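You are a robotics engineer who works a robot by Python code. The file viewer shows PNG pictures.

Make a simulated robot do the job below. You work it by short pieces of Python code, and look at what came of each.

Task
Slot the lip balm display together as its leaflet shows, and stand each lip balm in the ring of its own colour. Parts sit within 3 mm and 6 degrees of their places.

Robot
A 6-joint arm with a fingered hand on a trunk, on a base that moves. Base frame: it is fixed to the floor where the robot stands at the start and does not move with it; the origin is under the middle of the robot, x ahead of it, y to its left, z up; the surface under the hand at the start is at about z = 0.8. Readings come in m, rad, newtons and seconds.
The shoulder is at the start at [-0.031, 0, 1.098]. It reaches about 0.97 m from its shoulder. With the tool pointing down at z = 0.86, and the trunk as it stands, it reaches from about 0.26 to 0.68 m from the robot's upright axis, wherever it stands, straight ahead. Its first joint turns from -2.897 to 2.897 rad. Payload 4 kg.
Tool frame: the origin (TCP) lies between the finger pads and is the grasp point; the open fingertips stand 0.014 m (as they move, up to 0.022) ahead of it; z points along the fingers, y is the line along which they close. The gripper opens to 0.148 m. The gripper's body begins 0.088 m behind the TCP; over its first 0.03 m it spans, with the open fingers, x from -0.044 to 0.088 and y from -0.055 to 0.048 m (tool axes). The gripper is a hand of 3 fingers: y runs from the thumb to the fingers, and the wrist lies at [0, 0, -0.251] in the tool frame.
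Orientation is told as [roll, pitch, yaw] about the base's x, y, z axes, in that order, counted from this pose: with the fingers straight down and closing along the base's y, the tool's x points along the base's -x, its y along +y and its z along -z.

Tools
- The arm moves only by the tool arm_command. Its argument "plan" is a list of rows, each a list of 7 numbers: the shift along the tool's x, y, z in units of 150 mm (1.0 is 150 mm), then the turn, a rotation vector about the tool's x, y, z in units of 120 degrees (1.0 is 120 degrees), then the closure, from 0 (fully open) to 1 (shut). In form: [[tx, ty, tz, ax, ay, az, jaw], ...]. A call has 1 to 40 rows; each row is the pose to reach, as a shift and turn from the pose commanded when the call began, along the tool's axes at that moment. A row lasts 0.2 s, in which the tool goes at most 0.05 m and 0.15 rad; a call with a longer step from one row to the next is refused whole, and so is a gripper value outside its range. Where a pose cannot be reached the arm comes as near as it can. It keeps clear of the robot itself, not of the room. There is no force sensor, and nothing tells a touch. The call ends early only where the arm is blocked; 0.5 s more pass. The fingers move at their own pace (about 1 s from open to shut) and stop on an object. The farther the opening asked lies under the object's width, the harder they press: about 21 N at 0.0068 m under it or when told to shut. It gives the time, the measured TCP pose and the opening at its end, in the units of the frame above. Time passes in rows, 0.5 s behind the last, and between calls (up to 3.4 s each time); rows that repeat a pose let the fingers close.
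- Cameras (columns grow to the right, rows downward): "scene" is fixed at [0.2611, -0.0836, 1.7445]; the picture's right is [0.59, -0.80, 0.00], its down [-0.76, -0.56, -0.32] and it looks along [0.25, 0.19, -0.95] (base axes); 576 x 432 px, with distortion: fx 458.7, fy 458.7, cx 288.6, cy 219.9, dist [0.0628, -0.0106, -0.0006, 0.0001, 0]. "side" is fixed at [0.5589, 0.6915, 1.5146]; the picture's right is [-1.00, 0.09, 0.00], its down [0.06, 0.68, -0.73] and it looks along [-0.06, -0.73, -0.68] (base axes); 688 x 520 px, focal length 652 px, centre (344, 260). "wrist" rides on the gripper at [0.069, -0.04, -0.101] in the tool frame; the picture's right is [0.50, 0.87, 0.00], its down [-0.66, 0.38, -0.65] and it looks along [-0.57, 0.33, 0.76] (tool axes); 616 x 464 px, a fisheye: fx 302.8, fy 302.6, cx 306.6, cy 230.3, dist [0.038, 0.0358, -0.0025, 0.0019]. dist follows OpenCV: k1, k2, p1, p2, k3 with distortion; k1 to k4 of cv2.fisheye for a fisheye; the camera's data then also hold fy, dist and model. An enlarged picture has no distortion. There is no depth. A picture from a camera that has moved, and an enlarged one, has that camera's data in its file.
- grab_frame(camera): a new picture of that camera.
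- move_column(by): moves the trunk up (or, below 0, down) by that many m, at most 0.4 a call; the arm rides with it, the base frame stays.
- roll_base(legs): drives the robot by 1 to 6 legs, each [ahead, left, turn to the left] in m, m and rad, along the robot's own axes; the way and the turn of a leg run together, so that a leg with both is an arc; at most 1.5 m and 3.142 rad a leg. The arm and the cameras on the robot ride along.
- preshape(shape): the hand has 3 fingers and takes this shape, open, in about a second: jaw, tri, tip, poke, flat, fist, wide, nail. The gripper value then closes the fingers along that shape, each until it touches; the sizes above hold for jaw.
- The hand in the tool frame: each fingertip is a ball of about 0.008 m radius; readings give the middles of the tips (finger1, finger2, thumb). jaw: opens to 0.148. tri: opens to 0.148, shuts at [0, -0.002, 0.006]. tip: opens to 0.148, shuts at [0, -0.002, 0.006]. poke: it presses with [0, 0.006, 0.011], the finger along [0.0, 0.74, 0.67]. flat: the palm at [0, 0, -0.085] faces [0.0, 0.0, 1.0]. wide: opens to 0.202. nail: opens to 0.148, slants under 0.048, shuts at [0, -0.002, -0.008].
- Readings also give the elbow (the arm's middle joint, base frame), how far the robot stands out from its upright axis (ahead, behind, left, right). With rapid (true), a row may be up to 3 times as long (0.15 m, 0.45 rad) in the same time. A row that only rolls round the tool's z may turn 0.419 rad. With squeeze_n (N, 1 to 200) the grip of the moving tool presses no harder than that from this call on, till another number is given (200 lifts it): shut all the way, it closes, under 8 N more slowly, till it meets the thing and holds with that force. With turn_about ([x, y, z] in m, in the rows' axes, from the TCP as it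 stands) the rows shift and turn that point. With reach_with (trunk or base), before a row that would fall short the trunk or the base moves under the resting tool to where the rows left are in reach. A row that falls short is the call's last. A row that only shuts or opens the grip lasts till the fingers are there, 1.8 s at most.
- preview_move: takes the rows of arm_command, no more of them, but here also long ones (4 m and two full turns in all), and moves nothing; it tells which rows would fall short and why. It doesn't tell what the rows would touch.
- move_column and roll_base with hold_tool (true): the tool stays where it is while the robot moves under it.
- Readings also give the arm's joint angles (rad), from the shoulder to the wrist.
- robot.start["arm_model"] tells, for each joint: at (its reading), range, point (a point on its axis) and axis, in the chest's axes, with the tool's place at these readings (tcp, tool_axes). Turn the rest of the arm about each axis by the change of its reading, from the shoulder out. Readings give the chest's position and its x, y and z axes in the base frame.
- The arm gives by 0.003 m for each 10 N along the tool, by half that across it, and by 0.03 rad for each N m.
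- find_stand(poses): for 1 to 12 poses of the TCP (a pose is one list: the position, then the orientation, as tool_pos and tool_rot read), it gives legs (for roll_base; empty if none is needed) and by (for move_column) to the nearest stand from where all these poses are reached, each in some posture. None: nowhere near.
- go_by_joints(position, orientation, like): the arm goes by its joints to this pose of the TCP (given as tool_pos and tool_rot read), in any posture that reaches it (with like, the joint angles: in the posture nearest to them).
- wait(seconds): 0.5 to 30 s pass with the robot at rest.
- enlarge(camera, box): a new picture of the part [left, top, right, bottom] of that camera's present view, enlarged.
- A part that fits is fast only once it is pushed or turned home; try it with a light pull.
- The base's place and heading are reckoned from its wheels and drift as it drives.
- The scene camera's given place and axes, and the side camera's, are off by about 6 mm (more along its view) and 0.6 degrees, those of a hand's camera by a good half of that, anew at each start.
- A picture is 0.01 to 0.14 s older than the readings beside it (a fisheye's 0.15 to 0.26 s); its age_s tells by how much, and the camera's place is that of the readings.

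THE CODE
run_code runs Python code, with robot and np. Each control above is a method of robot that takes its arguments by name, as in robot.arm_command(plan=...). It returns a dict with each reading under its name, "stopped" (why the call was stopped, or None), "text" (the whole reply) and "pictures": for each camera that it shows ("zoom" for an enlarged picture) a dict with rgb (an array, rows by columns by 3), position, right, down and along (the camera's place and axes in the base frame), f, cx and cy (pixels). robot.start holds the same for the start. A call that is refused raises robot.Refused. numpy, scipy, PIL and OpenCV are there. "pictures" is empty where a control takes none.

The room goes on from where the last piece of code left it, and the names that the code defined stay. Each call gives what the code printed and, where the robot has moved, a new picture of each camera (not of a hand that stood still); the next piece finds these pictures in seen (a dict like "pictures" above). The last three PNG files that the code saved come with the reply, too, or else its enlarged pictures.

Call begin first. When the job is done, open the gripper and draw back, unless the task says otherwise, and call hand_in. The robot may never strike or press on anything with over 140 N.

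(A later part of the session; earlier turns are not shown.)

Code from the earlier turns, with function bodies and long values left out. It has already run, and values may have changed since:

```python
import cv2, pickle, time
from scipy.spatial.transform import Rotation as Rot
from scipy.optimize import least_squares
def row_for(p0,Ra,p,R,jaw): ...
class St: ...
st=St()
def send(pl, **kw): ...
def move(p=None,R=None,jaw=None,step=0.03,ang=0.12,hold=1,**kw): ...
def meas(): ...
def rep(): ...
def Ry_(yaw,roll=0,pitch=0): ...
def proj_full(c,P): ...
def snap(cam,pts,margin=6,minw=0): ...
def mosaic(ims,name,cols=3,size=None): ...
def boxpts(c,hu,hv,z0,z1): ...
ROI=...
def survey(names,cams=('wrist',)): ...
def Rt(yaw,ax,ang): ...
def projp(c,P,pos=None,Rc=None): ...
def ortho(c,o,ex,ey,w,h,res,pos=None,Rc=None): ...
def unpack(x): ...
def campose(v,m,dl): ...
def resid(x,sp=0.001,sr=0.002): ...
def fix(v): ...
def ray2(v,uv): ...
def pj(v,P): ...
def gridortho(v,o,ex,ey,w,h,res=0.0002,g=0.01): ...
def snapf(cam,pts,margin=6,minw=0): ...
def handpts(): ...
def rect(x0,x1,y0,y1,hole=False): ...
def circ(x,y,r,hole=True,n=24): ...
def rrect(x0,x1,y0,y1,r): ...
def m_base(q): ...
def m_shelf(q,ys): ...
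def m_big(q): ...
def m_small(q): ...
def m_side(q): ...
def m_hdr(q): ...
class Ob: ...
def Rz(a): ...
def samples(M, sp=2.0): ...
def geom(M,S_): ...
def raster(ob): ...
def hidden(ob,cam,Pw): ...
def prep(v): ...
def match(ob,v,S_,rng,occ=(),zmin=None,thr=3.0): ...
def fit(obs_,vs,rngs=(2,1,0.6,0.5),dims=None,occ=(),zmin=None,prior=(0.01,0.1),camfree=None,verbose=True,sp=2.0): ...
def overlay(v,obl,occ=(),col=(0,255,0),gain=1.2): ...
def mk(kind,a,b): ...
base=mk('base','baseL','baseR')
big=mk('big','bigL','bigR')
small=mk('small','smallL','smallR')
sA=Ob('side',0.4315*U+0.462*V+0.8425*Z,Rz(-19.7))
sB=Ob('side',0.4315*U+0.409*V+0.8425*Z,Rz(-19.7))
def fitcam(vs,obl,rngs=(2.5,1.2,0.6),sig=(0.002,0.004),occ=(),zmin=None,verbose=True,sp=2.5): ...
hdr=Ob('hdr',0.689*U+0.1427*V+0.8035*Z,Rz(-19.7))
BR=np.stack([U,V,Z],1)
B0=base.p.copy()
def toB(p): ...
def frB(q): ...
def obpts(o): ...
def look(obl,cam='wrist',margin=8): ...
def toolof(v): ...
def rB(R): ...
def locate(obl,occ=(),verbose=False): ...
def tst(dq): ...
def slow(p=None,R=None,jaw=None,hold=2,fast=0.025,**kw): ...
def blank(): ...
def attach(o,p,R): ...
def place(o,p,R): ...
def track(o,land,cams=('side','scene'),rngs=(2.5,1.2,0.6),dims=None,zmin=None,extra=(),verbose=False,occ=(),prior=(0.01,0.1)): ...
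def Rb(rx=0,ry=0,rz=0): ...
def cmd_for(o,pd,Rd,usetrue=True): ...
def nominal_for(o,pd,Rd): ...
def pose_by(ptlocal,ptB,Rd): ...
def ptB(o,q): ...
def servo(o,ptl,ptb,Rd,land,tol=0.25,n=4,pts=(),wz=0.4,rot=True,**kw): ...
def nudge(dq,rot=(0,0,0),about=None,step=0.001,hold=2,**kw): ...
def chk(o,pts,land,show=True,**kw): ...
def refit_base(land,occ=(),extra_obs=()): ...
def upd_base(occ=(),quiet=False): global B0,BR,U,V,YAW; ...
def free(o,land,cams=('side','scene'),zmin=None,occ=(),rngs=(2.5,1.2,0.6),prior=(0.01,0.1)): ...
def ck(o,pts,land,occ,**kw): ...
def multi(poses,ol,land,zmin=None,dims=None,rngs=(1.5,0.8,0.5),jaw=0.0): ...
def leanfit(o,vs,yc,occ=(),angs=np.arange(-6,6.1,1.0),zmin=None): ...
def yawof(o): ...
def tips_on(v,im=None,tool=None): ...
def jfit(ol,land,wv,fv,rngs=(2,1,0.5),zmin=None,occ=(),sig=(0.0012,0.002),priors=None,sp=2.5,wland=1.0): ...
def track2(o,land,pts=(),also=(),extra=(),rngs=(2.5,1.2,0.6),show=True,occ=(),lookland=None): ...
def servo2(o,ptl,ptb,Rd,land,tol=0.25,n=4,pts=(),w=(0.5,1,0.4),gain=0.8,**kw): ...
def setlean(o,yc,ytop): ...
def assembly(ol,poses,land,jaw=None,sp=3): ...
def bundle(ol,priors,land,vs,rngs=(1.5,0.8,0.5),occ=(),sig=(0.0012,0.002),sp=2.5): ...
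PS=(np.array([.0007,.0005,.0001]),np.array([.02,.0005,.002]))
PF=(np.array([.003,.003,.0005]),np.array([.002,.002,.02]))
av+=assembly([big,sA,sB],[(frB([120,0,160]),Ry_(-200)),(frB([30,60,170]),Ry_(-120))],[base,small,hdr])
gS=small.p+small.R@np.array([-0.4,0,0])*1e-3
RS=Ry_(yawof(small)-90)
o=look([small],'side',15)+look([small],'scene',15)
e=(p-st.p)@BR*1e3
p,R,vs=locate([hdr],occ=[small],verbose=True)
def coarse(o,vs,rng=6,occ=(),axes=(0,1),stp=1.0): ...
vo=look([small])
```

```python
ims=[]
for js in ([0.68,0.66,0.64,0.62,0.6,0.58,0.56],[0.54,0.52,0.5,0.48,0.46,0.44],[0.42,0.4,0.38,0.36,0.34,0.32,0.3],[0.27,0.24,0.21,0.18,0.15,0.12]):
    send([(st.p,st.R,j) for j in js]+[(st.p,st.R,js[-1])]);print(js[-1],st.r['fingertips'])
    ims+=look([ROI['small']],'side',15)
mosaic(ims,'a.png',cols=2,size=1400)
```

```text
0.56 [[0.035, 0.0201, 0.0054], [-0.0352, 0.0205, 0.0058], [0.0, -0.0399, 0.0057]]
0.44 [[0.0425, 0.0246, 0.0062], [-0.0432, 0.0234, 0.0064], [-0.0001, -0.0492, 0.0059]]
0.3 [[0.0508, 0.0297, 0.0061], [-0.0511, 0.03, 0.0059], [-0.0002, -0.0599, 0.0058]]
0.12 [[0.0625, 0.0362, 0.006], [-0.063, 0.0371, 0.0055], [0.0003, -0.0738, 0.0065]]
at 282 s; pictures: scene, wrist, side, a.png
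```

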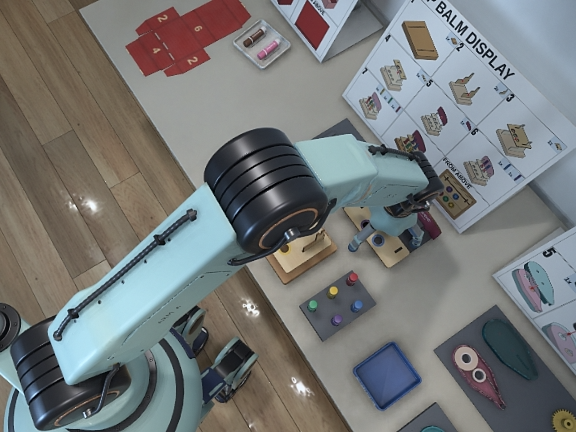

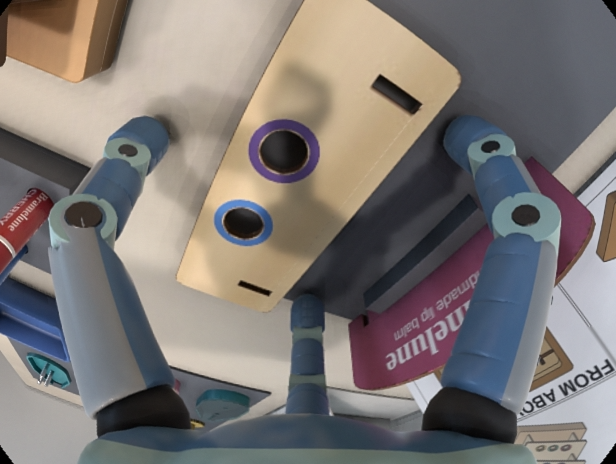

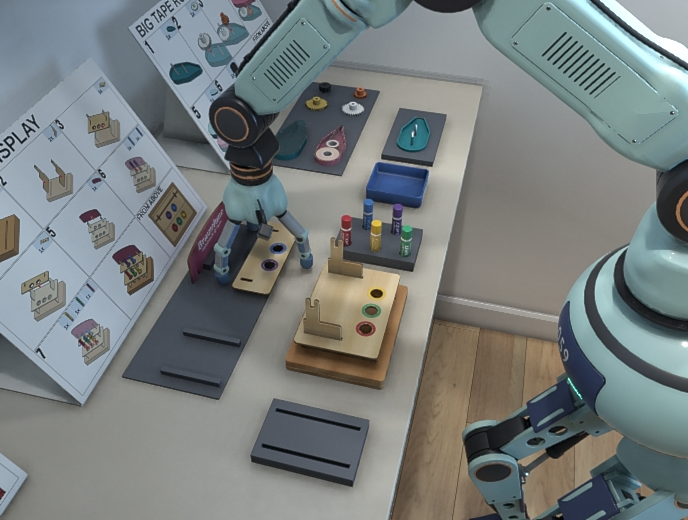

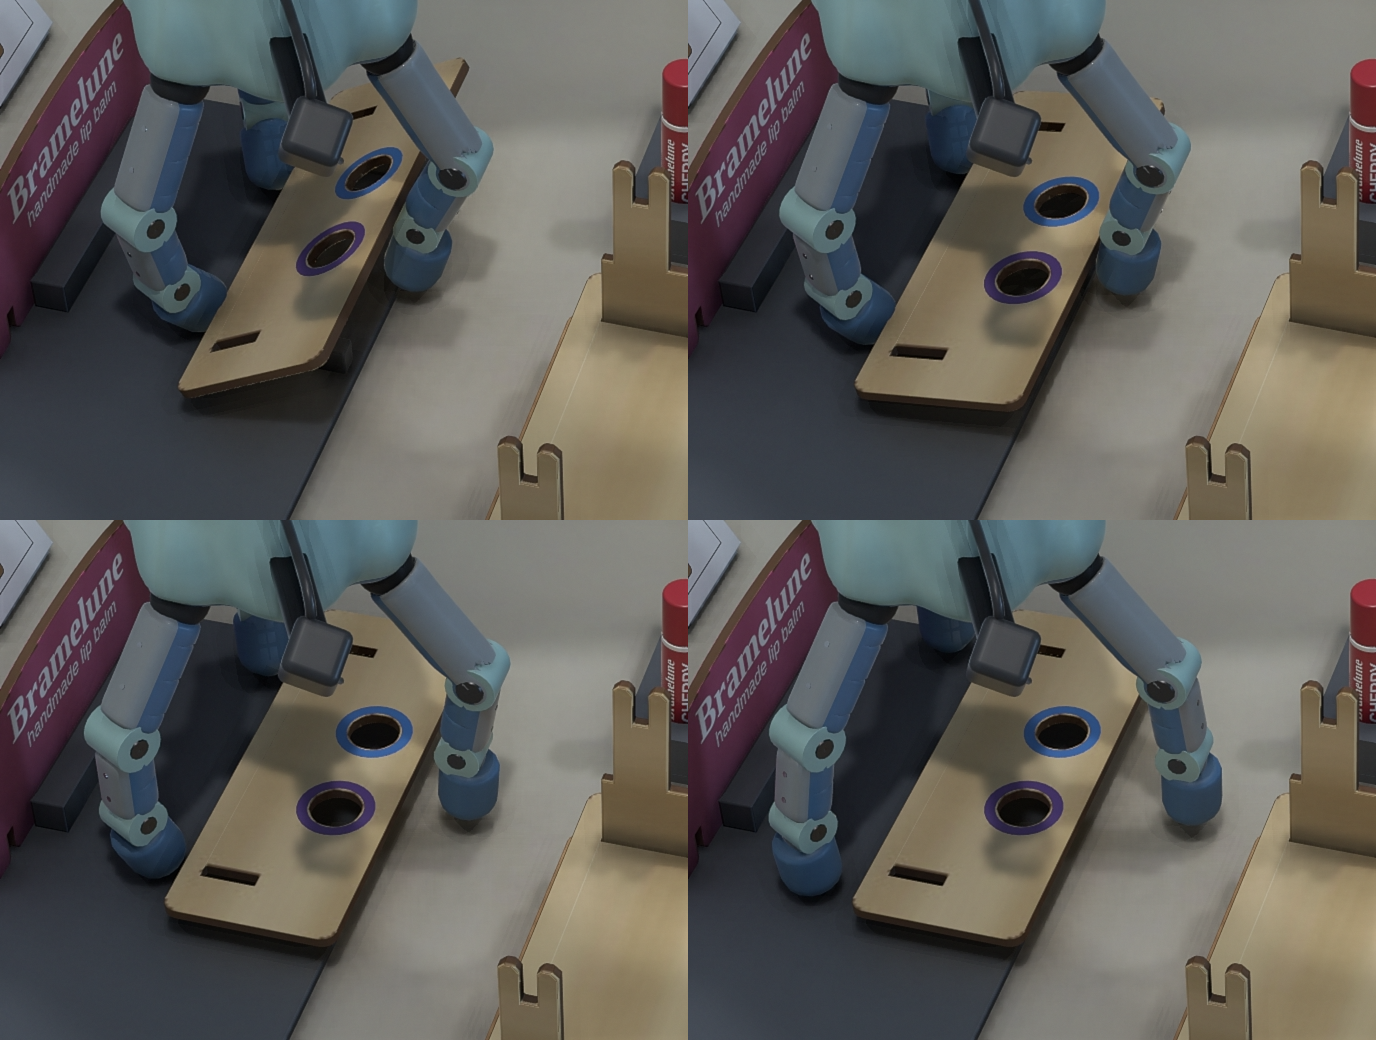

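```python
small.R=Rz(-19.6);small.p=np.array([0.6205,-0.0735,0.8168])
vo=look([small]);vs=look([hdr,base]);fitcam(vo+vs,[hdr,base],occ=[small]);fo=look([small],'side');coarse(small,vo+fo);fit(small,vo+fo+look([small],'scene'),rngs=(2.5,1.5,0.8,0.5))
move(st.p+[0,0,0.03],step=0.006,hold=0);move(st.p+[0,0,0.16],step=0.025,hold=0)
pp=np.array([0.56,0.08,1.03]);xx=np.array([0.5556,0.6963,1.513])-pp;xx/=np.linalg.norm(xx);yy=np.array([1.,0,0]);yy-=xx*(xx@yy);yy/=np.linalg.norm(yy)
Rp=np.stack([xx,yy,np.cross(xx,yy)],1)
print(robot.preview_move(plan=[row_for(st.p,st.R,pp,Rp,0.3)])['text'])
slow(pp,Rp,hold=3);rep()
ims=[]
for j in (0.3,0.44,0.55,0.8):
    move(jaw=j,hold=3)
    p,R=meas();c_=p+R@np.array([0,-0.045,-0.01]);v=snapf('side',np.array([c_]),margin=57)
    im=gridortho(v,p+R@np.array([0,-0.045,-0.010]),R[:,1],R[:,2],0.09,0.09,res=0.00015,g=0.005)
    t=np.array(st.r['fingertips'][2]);cv2.circle(im,(int(300+(t[1]+0.045)/0.00015),int(300+(t[2]+0.010)/0.00015)),int(0.008/0.00015),(255,255,0),1);ims.append(im);print(j,t)
mosaic(ims,'a.png',cols=2)
```

```text
cam wrist n 176 med 0.083 inl 0.91 dp [ 0.16 -0.32 -0.42] dr [ 0.07  0.08 -0.1 ]
fit n 565 of 842 med mm 0.082 inl 0.94
   small p=[619.89 -71.45 816.65] rpy=[ -0.03  -0.27 -19.66]
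every row is in reach
fingertips at the last pose, as now bent (base frame): [[0.595, 0.134, 1.065], [0.597, 0.034, 0.987], [0.486, 0.083, 1.025]]
t 289.0 cmd [0.56 0.08 1.03] [  0.2523  38.0854 -89.591 ] err mm [-0.2  0.7  0.7] deg [-0.33 -0.17  0.2 ] gap 0.1295 chestz 1.1023
0.3 [-0.0002 -0.0605  0.0056]
0.44 [-0.0001 -0.0482  0.0062]
0.55 [ 0.0011 -0.0409  0.0058]
0.8 [-0.0001 -0.0222  0.0052]
at 296 s; pictures: scene, wrist, side, a.png
```

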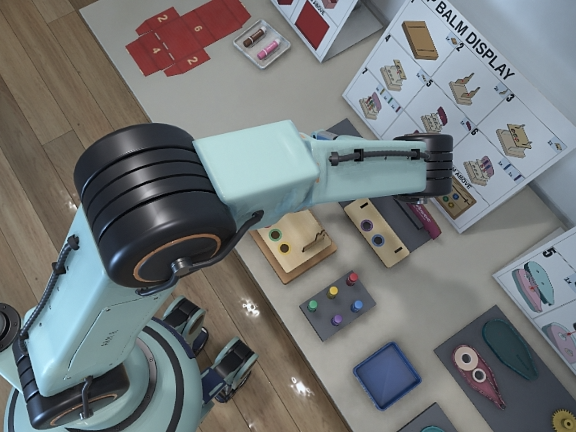

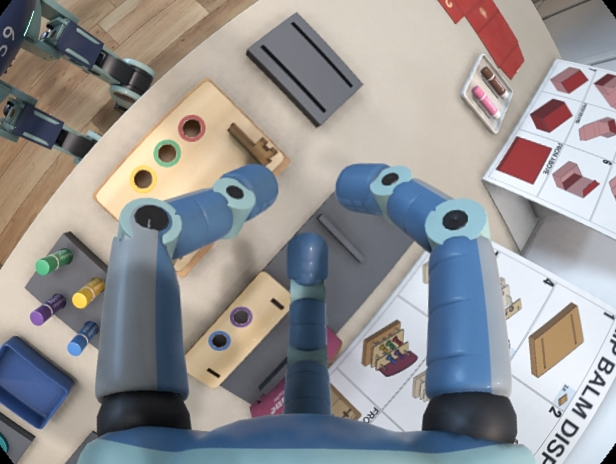

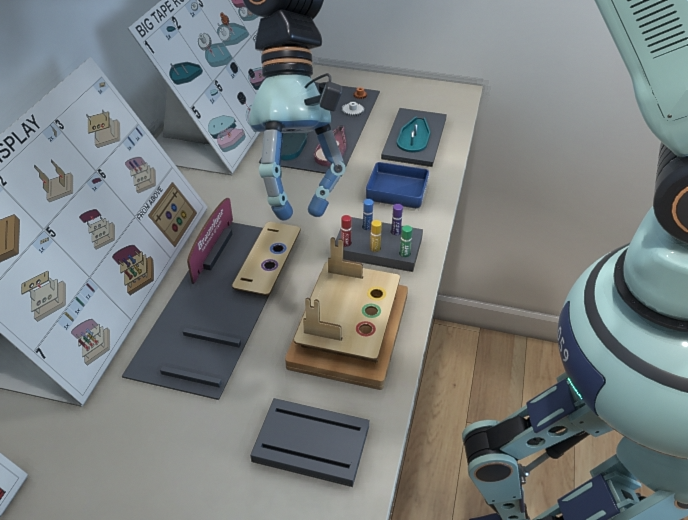

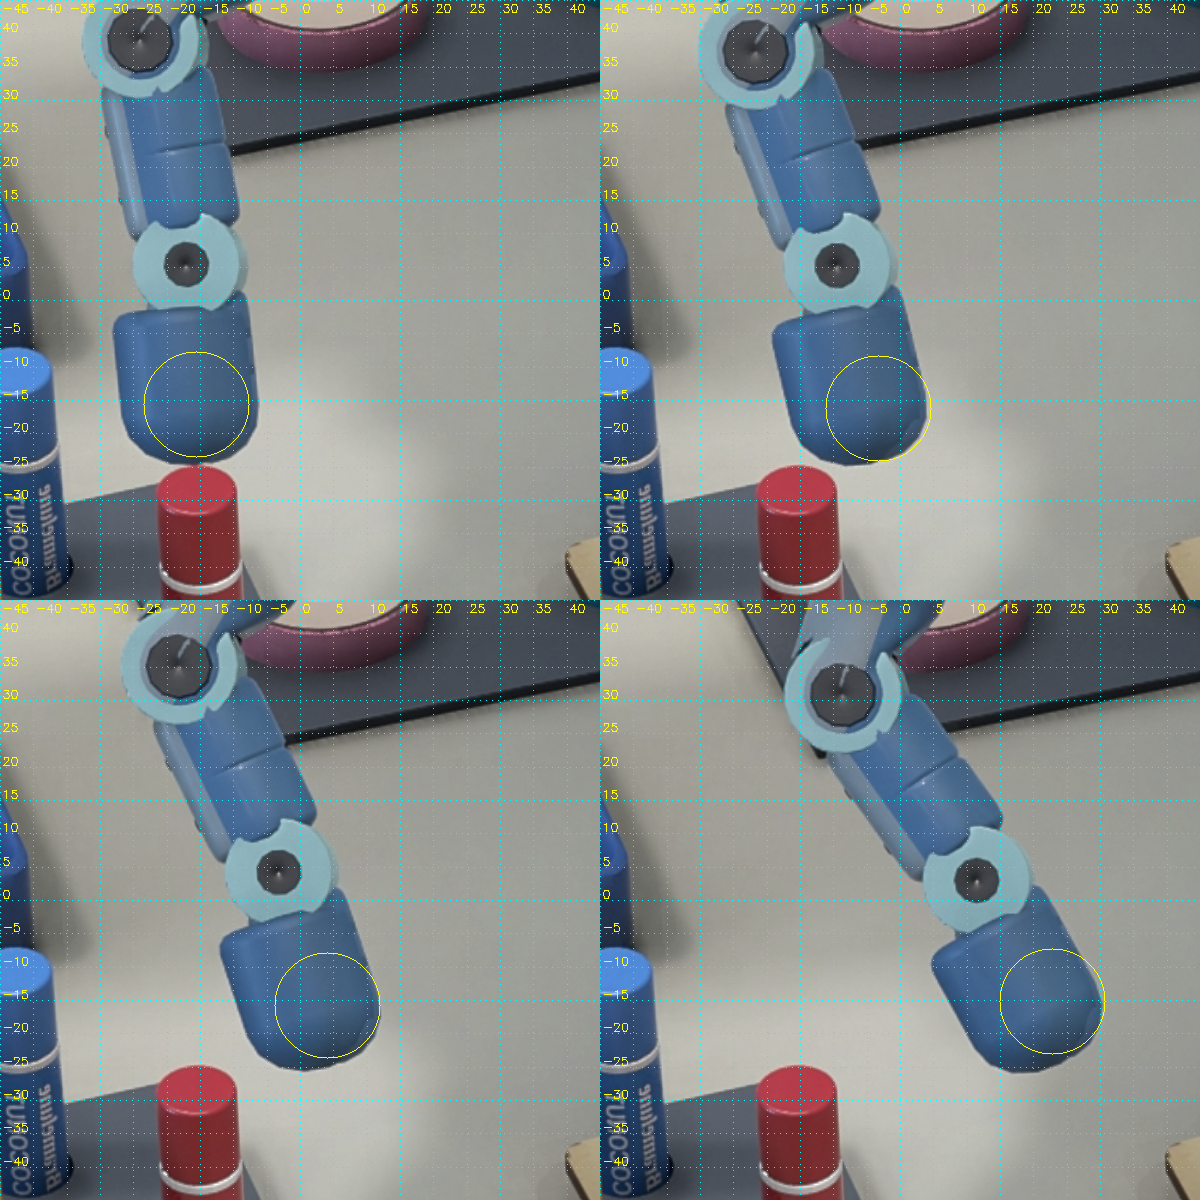

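```python
gS=small.p+small.R@np.array([-0.4,0,0])*1e-3;gS[2]=0.8219;RS=Ry_(yawof(small)-90)
slow([gS[0],gS[1],0.99],RS,jaw=0.3,hold=0)
slow(gS+[0,0,0.015]);slow(gS)
def settle(target,land,occ=(),tol=(0.7,0.7,0.35),n=5):
    for i in range(n):
        p,R,vs=locate(land,occ=occ);e=(p-target)@BR*1e3;print(' err',np.round(e,2))
        if np.all(np.abs(e)<tol): break
        nudge(-e*0.8)
    return p,R
p,R=settle(gS,[small,hdr])
send([(st.p,st.R,j) for j in (0.34,0.38,0.38)],squeeze_n=5);print(st.r['fingertips'])
send([(st.p,st.R,j) for j in (0.42,0.46,0.46,0.46)]);rep();print(st.r['fingertips'])
attach(small,p,R)
vv=track2(small,[hdr,base],rngs=(2.5,1.5,0.8,0.5))
```

```text
err [-0.91  0.47  0.3 ]
 err [ 0.48 -0.33 -0.28]
[[0.046, 0.0271, 0.0053], [-0.0465, 0.0262, 0.0059], [-0.0002, -0.0541, 0.0058]]
t 307.6 cmd [ 0.6201 -0.0719  0.8217] [   0.        0.     -109.6643] err mm [-0.5  0.7  0.7] deg [0.   0.18 0.  ] gap 0.0797 chestz 1.1023
[[0.0395, 0.024, 0.0056], [-0.0403, 0.0238, 0.0066], [-0.0005, -0.0494, 0.0058]]
 B [ 172.16 -102.72   -2.07] rot [ 0.03 -0.08 -0.01] | hand [0.25 0.22 5.25] [-0.25  0.   -0.23] | true-cmd [-0.45  0.14  0.29] | wr0:367/0.06 si0:122/0.08 sc0:80/0.03 wr1:126/0.10 wr2:55/0.09
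at 308 s; pictures: scene, wrist, side, a.png
```

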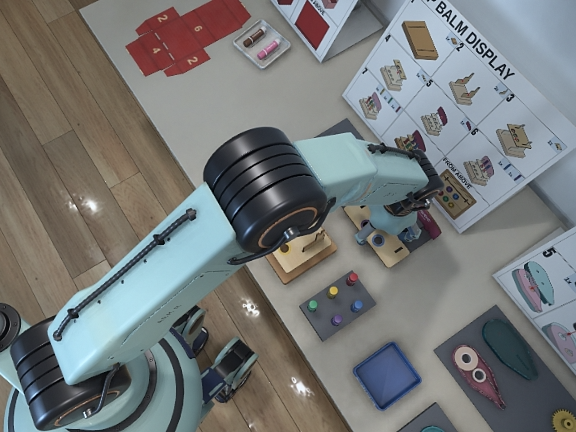

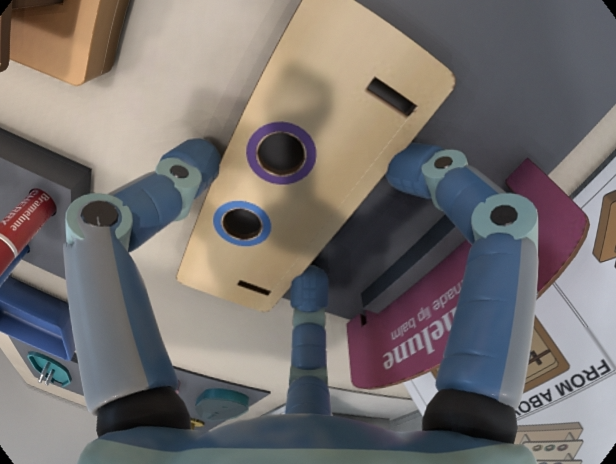

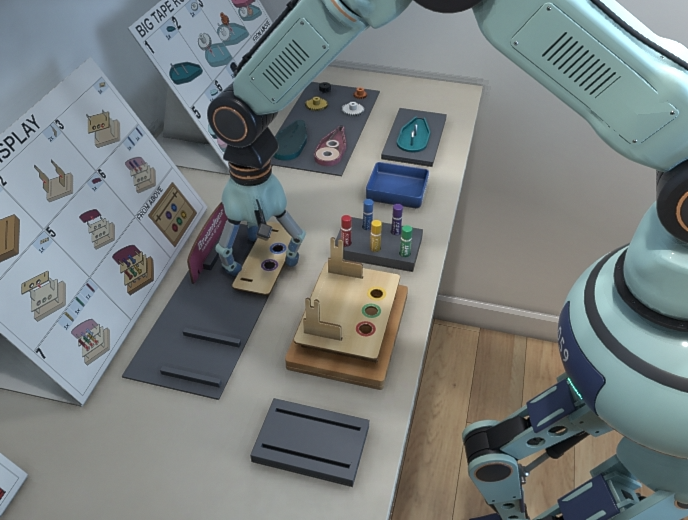

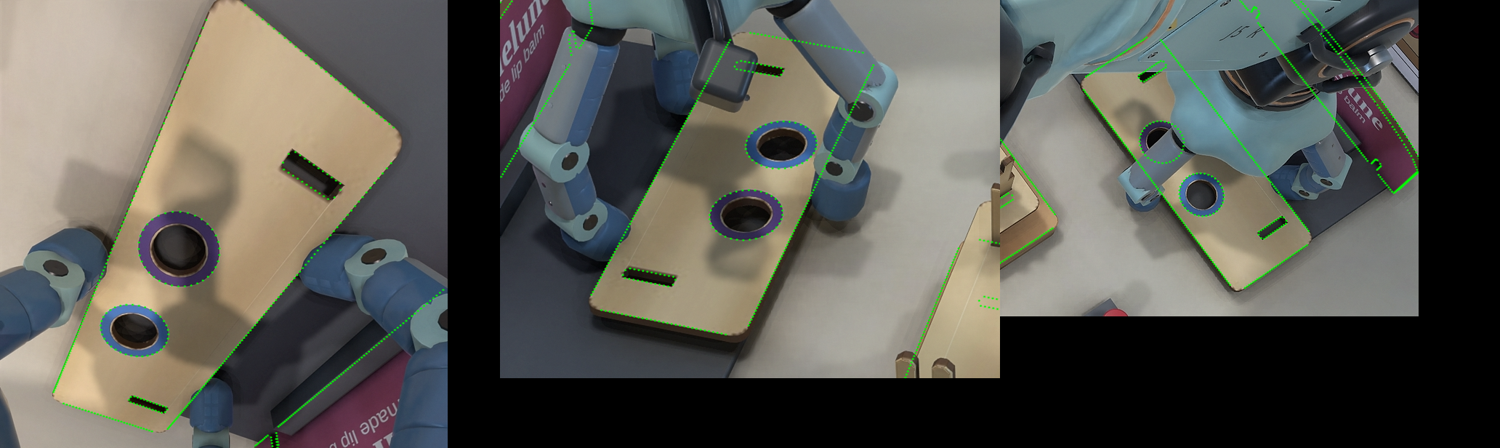

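```python
move(st.p+[0,0,0.006],step=0.0015,hold=2)
for i in range(3):
    vv=track2(small,[hdr,base],rngs=(2.5,1.5,0.8,0.5));print(st.r['fingertips'],st.r['finger_gap'])
    if i<2: move(hold=8)
```

```text
B [ 172.34 -102.91    3.66] rot [-0.05  0.03  0.04] | hand [0.27 0.18 5.39] [-0.17 -0.05 -0.25] | true-cmd [-0.22 -0.07  0.15] | wr0:361/0.07 si0:122/0.10 sc0:77/0.05 wr1:127/0.11 wr2:52/0.11
[[0.04, 0.0237, 0.0058], [-0.0403, 0.0238, 0.0066], [0.0002, -0.0495, 0.0055]] 0.0803
 B [ 172.44 -102.96    3.55] rot [-0.05 -0.03  0.04] | hand [0.25 0.16 5.4 ] [-0.19 -0.05 -0.24] | true-cmd [-0.11 -0.1   0.06] | wr0:365/0.07 si0:124/0.08 sc0:76/0.02 wr1:135/0.12 wr2:53/0.11
[[0.04, 0.0237, 0.0058], [-0.0403, 0.0238, 0.0066], [0.0002, -0.0495, 0.0055]] 0.0803
 B [ 172.45 -102.94    3.54] rot [-0.03 -0.04  0.04] | hand [0.25 0.17 5.41] [-0.2  -0.04 -0.25] | true-cmd [-0.1  -0.07  0.06] | wr0:363/0.07 si0:121/0.08 sc0:73/0.02 wr1:135/0.12 wr2:52/0.10
[[0.04, 0.0237, 0.0058], [-0.0403, 0.0238, 0.0066], [0.0002, -0.0495, 0.0055]] 0.0803
at 313 s; pictures: scene, wrist, side, a.png
```

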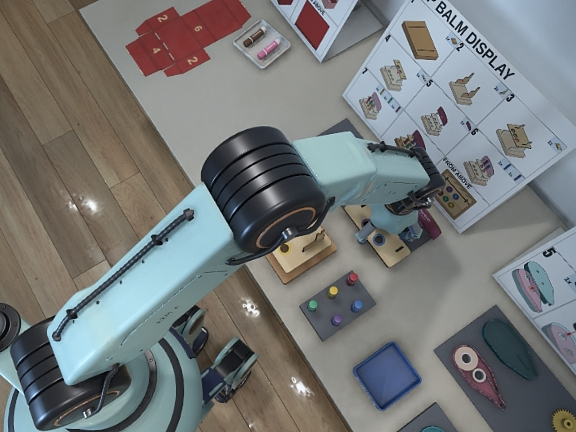

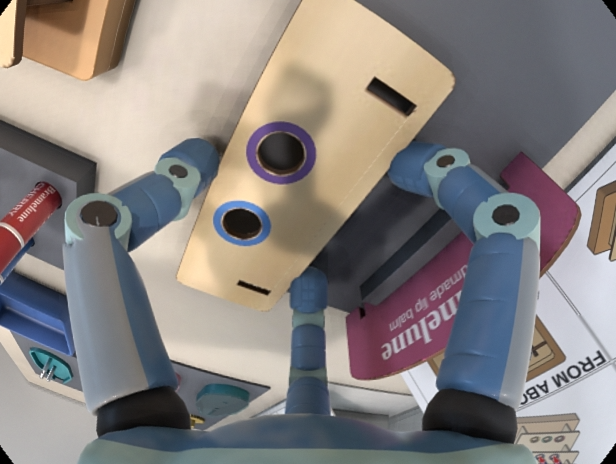

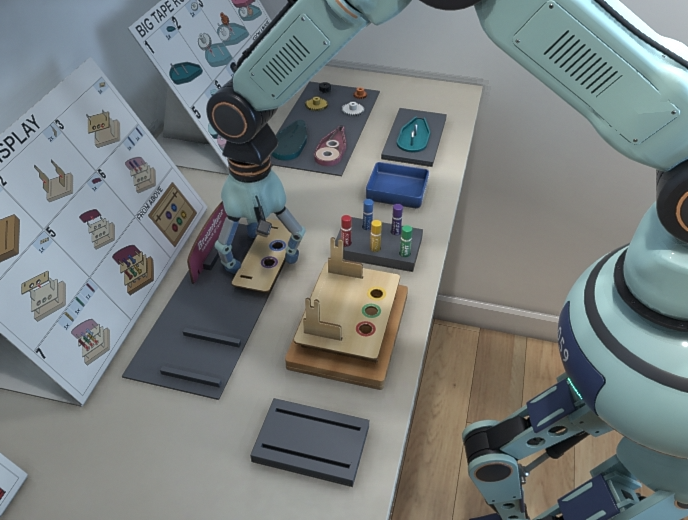

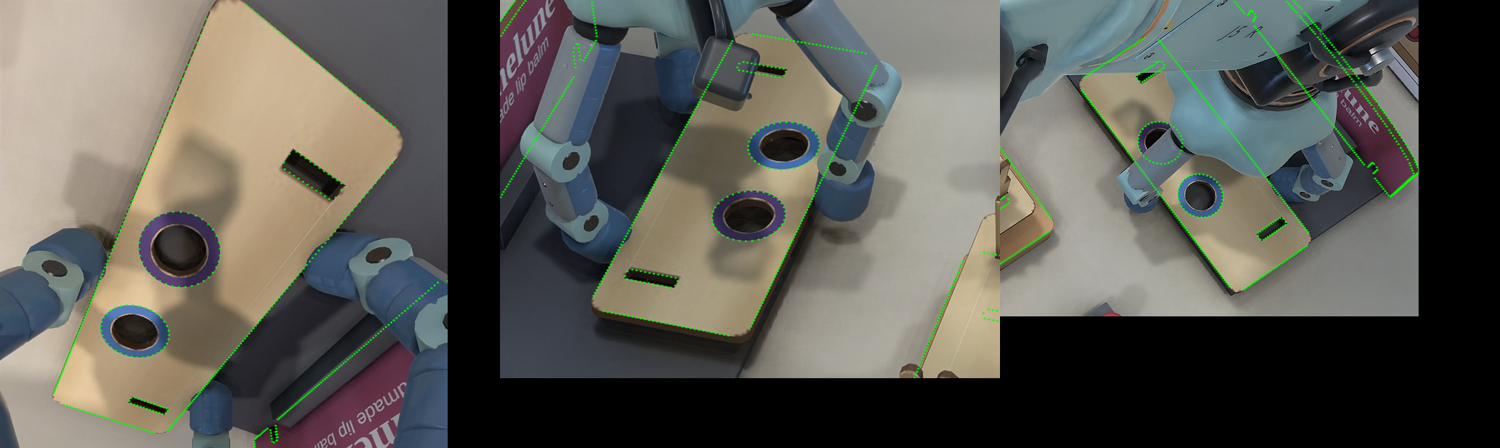

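```python
LS=[0,60,-4];RSl=[0,-60,-4]
pd,Rd=pose_by(LS,[35.0,59.8,96.5+7],Rb(-2,0,0))
pc,Rc=nominal_for(small,pd,Rd)
move(st.p+[0,0,0.01],step=0.004,hold=0)
move([st.p[0],st.p[1],pc[2]+0.022],step=0.010,hold=0)
move(pc+[0,0,0.022],Rc,step=0.010,hold=0);slow(pc);rep()
LAND=[big,base,sA,sB]
vv=track2(small,LAND,[LS,RSl],rngs=(3,2,1,0.5))
```

```text
t 322.3 cmd [0.5247 0.0711 0.9338] [  -0.1954   -1.9627 -109.7075] err mm [-1.   0.6  0.4] deg [-0.11 -0.17  0.05] gap 0.0803 chestz 1.1023
 B [ 35.19   0.79 109.89] rot [-2.14 -0.94  0.23] | hand [0.23 0.   5.27] [-0.86 -0.31 -0.29] | true-cmd [0.32 0.82 0.16] | wr0:349/0.05 si0:119/0.13 sc0:117/0.07 wr1:291/0.13 wr2:177/0.08 wr3:24/0.21 wr4:42/0.26
   pts [ 35.03  60.63 103.64] [ 35.47 -59.34 108.14]
at 322 s; pictures: scene, wrist, side, a.png
```

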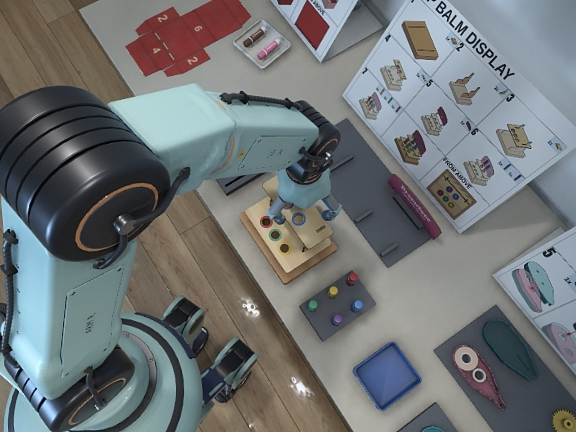

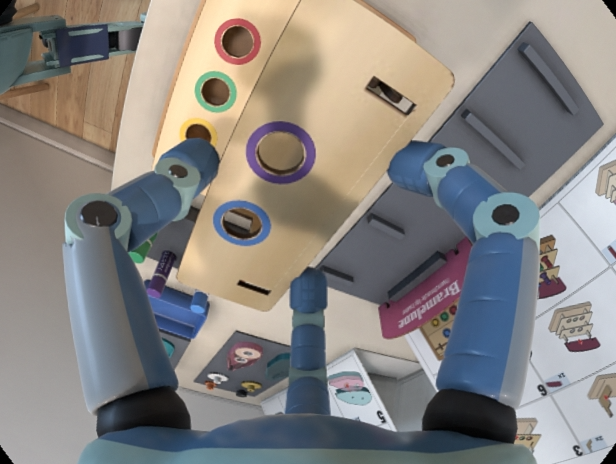

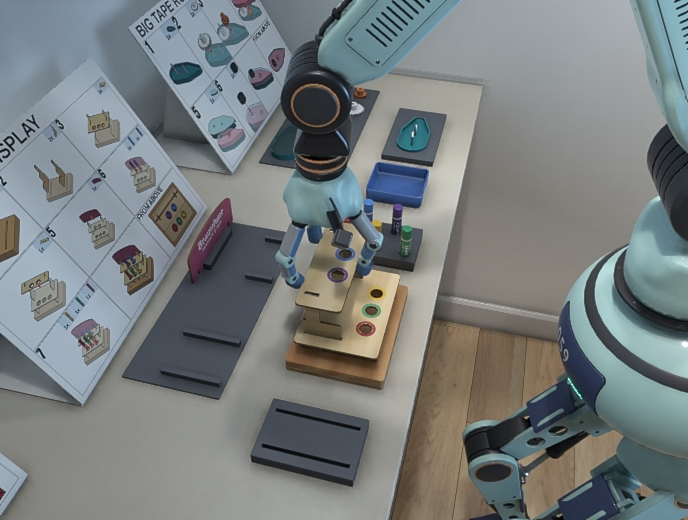

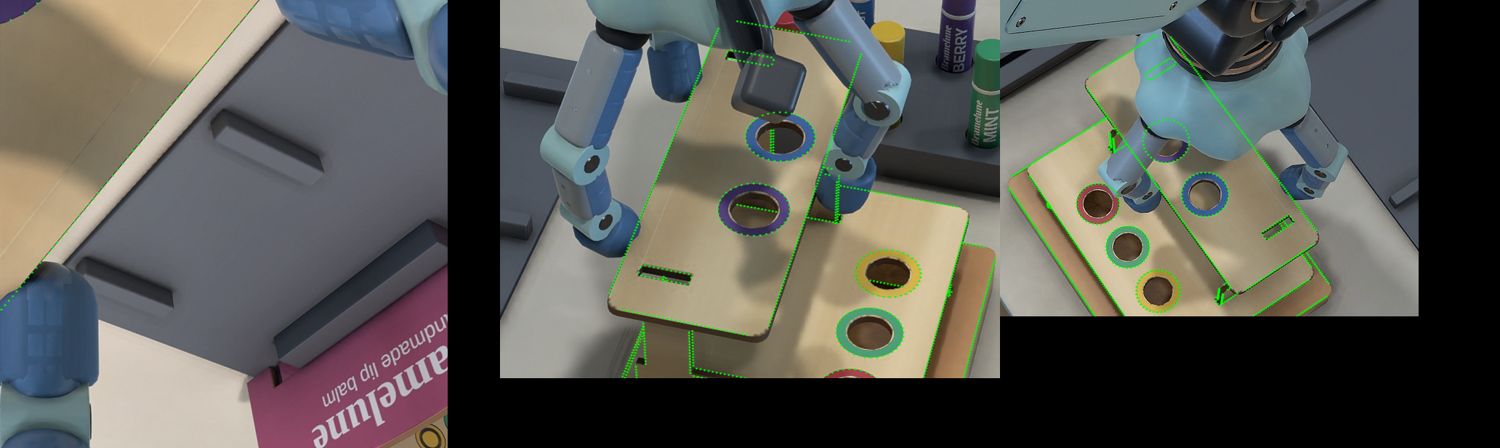

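```python
_t2=track2
def track2(o,land,*a,**k):
    place(o,*meas());return _t2(o,land,*a,**k)
zl=np.array([frB([x,y,z]) for x in(22,48) for y in(52,68) for z in(92,104)]);zr=np.array([frB([x,y,z]) for x in(22,48) for y in(-68,-52) for z in(92,106)])
vv=track2(small,LAND,[LS,RSl],extra=[zl],show=False)
e=servo2(small,LS,np.array([35.0,59.8,98.2]),Rb(-2,0,0),LAND,pts=[RSl],w=(0.7,1,0.3),extra=[zl],show=False)
vv=track.vs
sc=snapf('scene',zr,minw=96)
mosaic([vv[1],overlay(vv[1],[small,sA]),overlay(sc,[small,sB]),overlay(vv[0],[small,sA,big])],'a.png',cols=2,size=1300)
```

```text
B [ 35.09   0.79 110.32] rot [-1.65 -1.    0.33] | hand [ 0.29 -0.09  5.14] [-0.87  0.15 -0.45] | true-cmd [0.32 0.75 0.47] | wr0:560/0.07 si0:113/0.25 sc0:117/0.09 wr1:427/0.10 wr2:252/0.05 wr3:52/0.21 wr4:63/0.13
   pts [ 34.82  60.67 104.59] [ 35.51 -59.32 108.06]
 B [ 34.    -0.76 103.97] rot [-2.18 -0.13 -0.14] | hand [ 0.29 -0.11  5.05] [-1.06  0.13 -0.47] | true-cmd [-0.64  0.03  0.05] | wr0:583/0.06 si0:92/0.09 sc0:116/0.07 wr1:414/0.10 wr2:243/0.04 wr3:16/0.06 wr4:60/0.05
   pts [34.16 59.07 97.7 ] [ 33.87 -60.88 102.25]
 B [ 35.63  -0.42 104.96] rot [-2.15  0.   -0.12] | hand [ 0.29 -0.12  5.07] [-0.94  0.16 -0.47] | true-cmd [ 0.33 -0.21  0.67] | wr0:579/0.07 si0:96/0.19 sc0:115/0.08 wr1:422/0.10 wr2:247/0.04 wr3:28/0.17 wr4:60/0.13
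   pts [35.75 59.41 98.72] [ 35.51 -60.55 103.21]
 B [ 34.53   0.1  104.84] rot [-2.17  0.02 -0.13] | hand [ 0.31 -0.12  5.05] [-0.91  0.13 -0.47] | true-cmd [-0.18 -0.03  0.94] | wr0:583/0.07 si0:90/0.09 sc0:116/0.08 wr1:413/0.09 wr2:249/0.04 wr3:40/0.14 wr4:60/0.05
   pts [34.66 59.92 98.58] [ 34.41 -60.02 103.12]
at 325 s; pictures: scene, wrist, side, a.png
```

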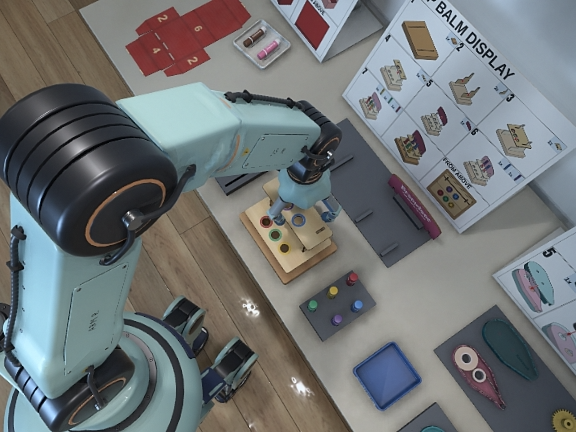

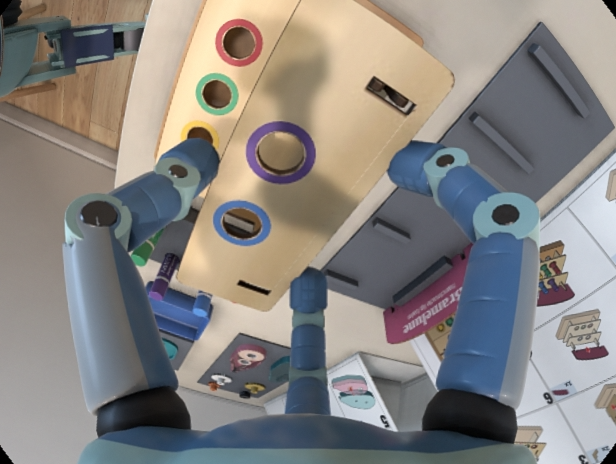

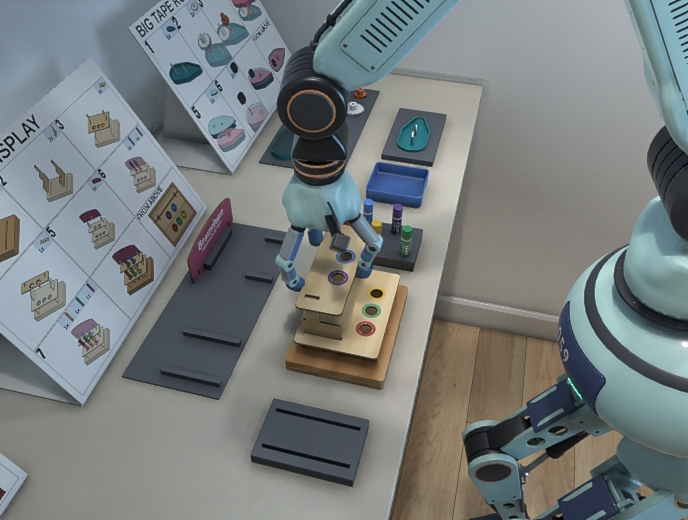

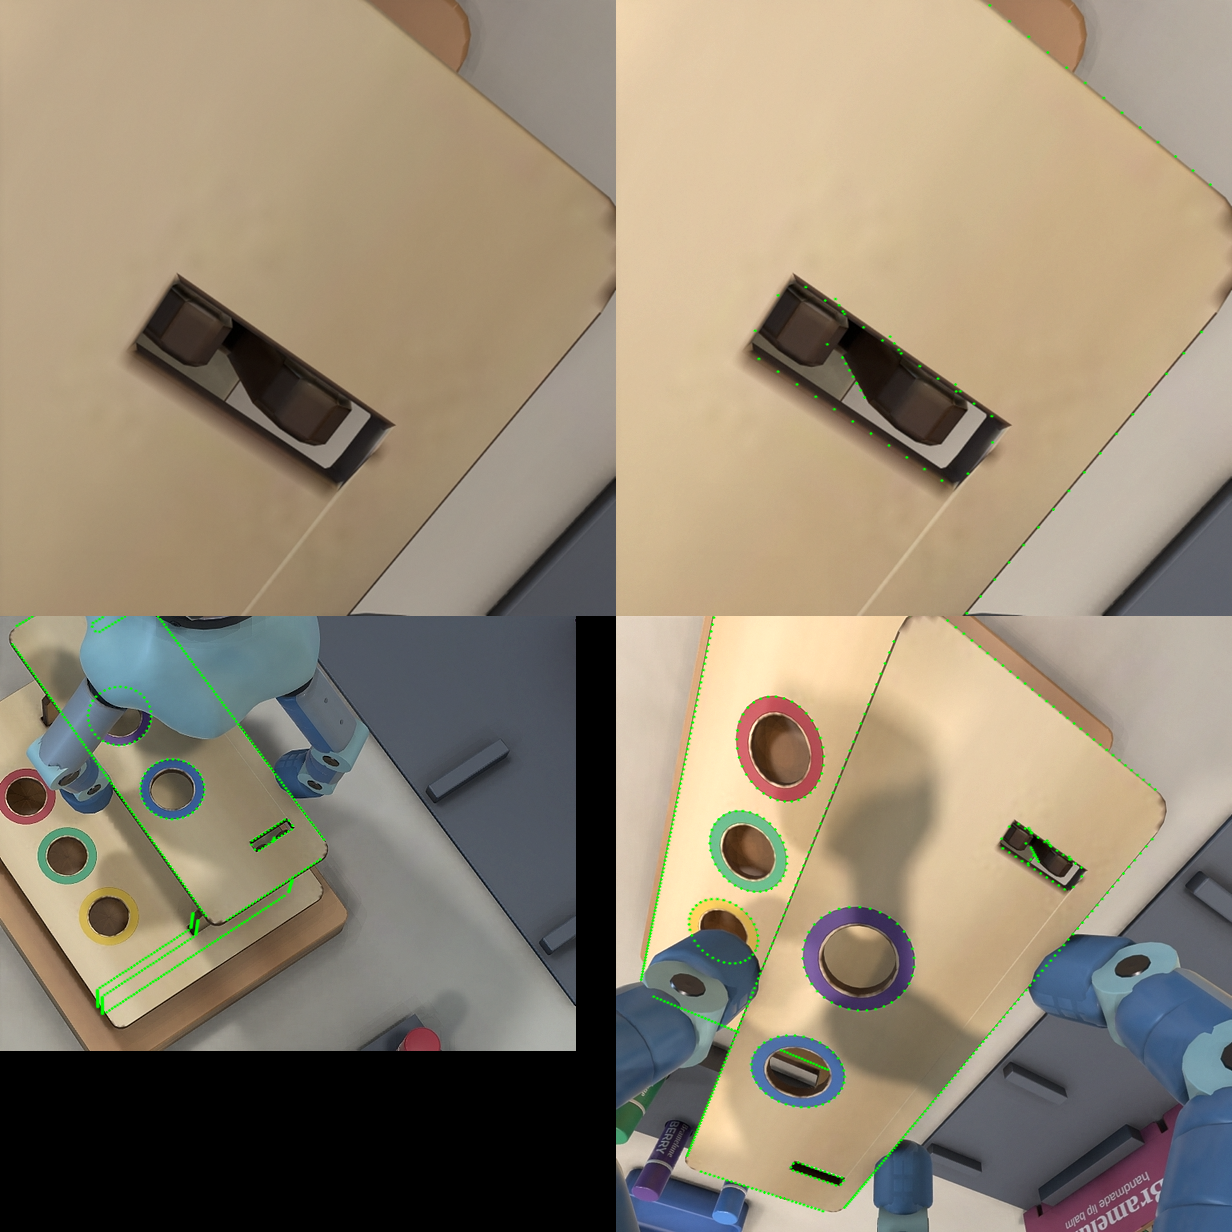

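```python
def showLR():
    vv=track.vs;sc=snapf('scene',zr,minw=96)
    mosaic([vv[1],overlay(sc,[small,sB,big]),overlay(vv[2],[small,sA,sB,big])],'a.png',cols=3,size=1600)
nudge([0.3,-0.1,-4])
vv=track2(small,LAND,[LS,RSl],extra=[zl],show=False);showLR()
```

```text
B [ 34.54   0.09 101.44] rot [-2.2   0.1  -0.15] | hand [ 0.3  -0.1   5.11] [-0.86  0.11 -0.46] | true-cmd [-0.47  0.07  1.59] | wr0:592/0.07 si0:96/0.18 sc0:118/0.09 wr1:414/0.10 wr2:246/0.05 wr3:49/0.15 wr4:57/0.27
   pts [34.68 59.9  95.15] [ 34.4  -60.04  99.74]
at 327 s; pictures: scene, wrist, side, a.png
```

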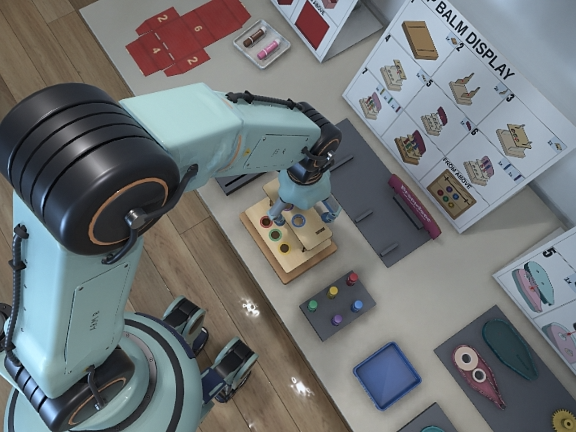

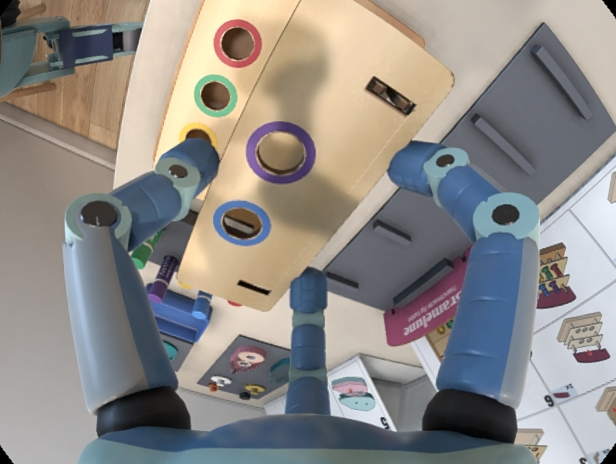

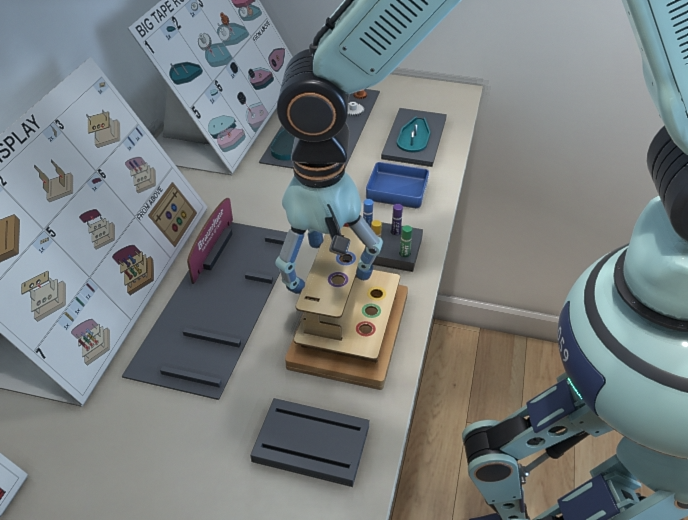

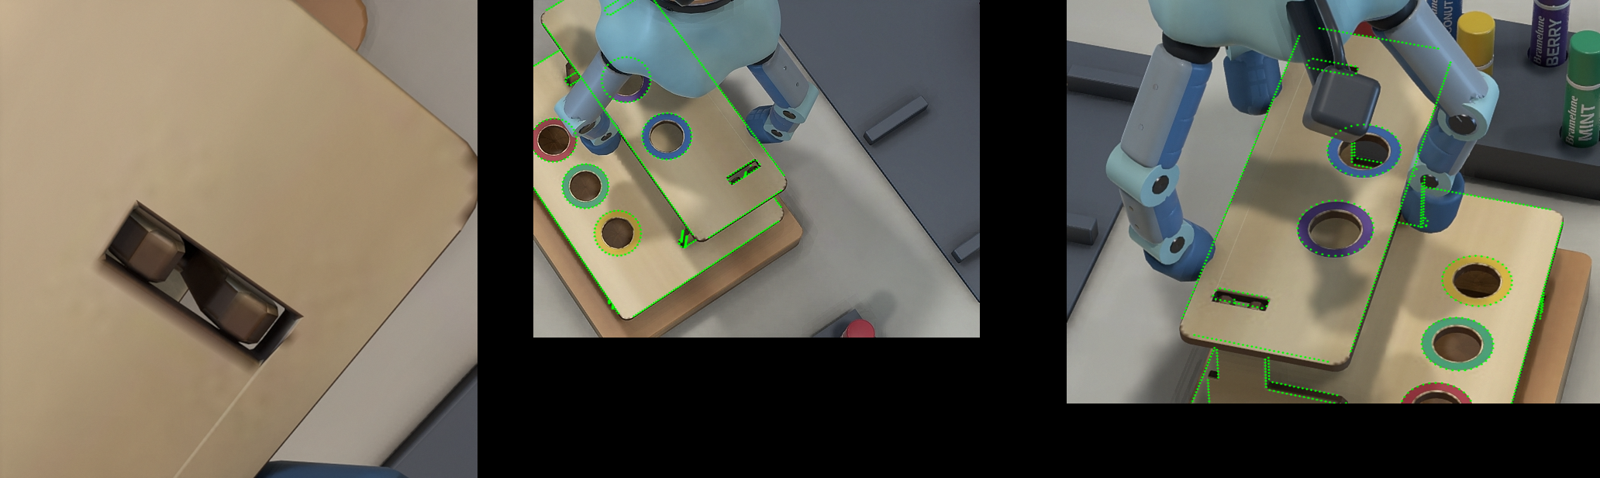

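```python
nudge([0.4,-0.4,-1.8],rot=(0,0,0.1),about=small.p+small.R@(np.array(LS)*1e-3))
for i in range(4):
    vv=track2(small,LAND,[LS,RSl],extra=[zl],show=False)
    e=ptB(small,RSl)-[35.05,-60.5,97.5]
    if abs(e[1])<0.28 and abs(e[0])<0.7: break
    nudge([-e[0]*0.7,-e[1]*0.8,0])
nudge([-e[0]*0.5,-e[1]*0.5,-0.5],rot=(1.4,0,0),about=small.p+small.R@(np.array(LS)*1e-3),step=0.0006)
vv=track2(small,LAND,[LS,RSl],extra=[zl],show=False);showLR()
```

```text
B [35.31 -0.51 99.49] rot [-2.36  0.74 -0.17] | hand [ 0.29 -0.03  5.06] [-0.13 -0.07 -0.39] | true-cmd [-0.29 -0.12  1.39] | wr0:594/0.07 si0:95/0.19 sc0:113/0.07 wr1:428/0.10 wr2:245/0.04 wr3:40/0.16 wr4:54/0.05
   pts [35.42 59.29 93.02] [ 35.11 -60.63  97.96]
 B [34.98 -0.24 96.76] rot [-0.73  0.52 -0.06] | hand [0.35 0.02 5.12] [-0.63  0.15 -0.43] | true-cmd [-0.62  0.13  0.69] | wr0:594/0.08 si0:101/0.16 sc0:114/0.10 wr1:416/0.10 wr2:251/0.05 wr3:80/0.14 wr4:37/0.41
   pts [35.   59.72 91.99] [ 34.89 -60.3   93.53]
at 329 s; pictures: scene, wrist, side, a.png
```

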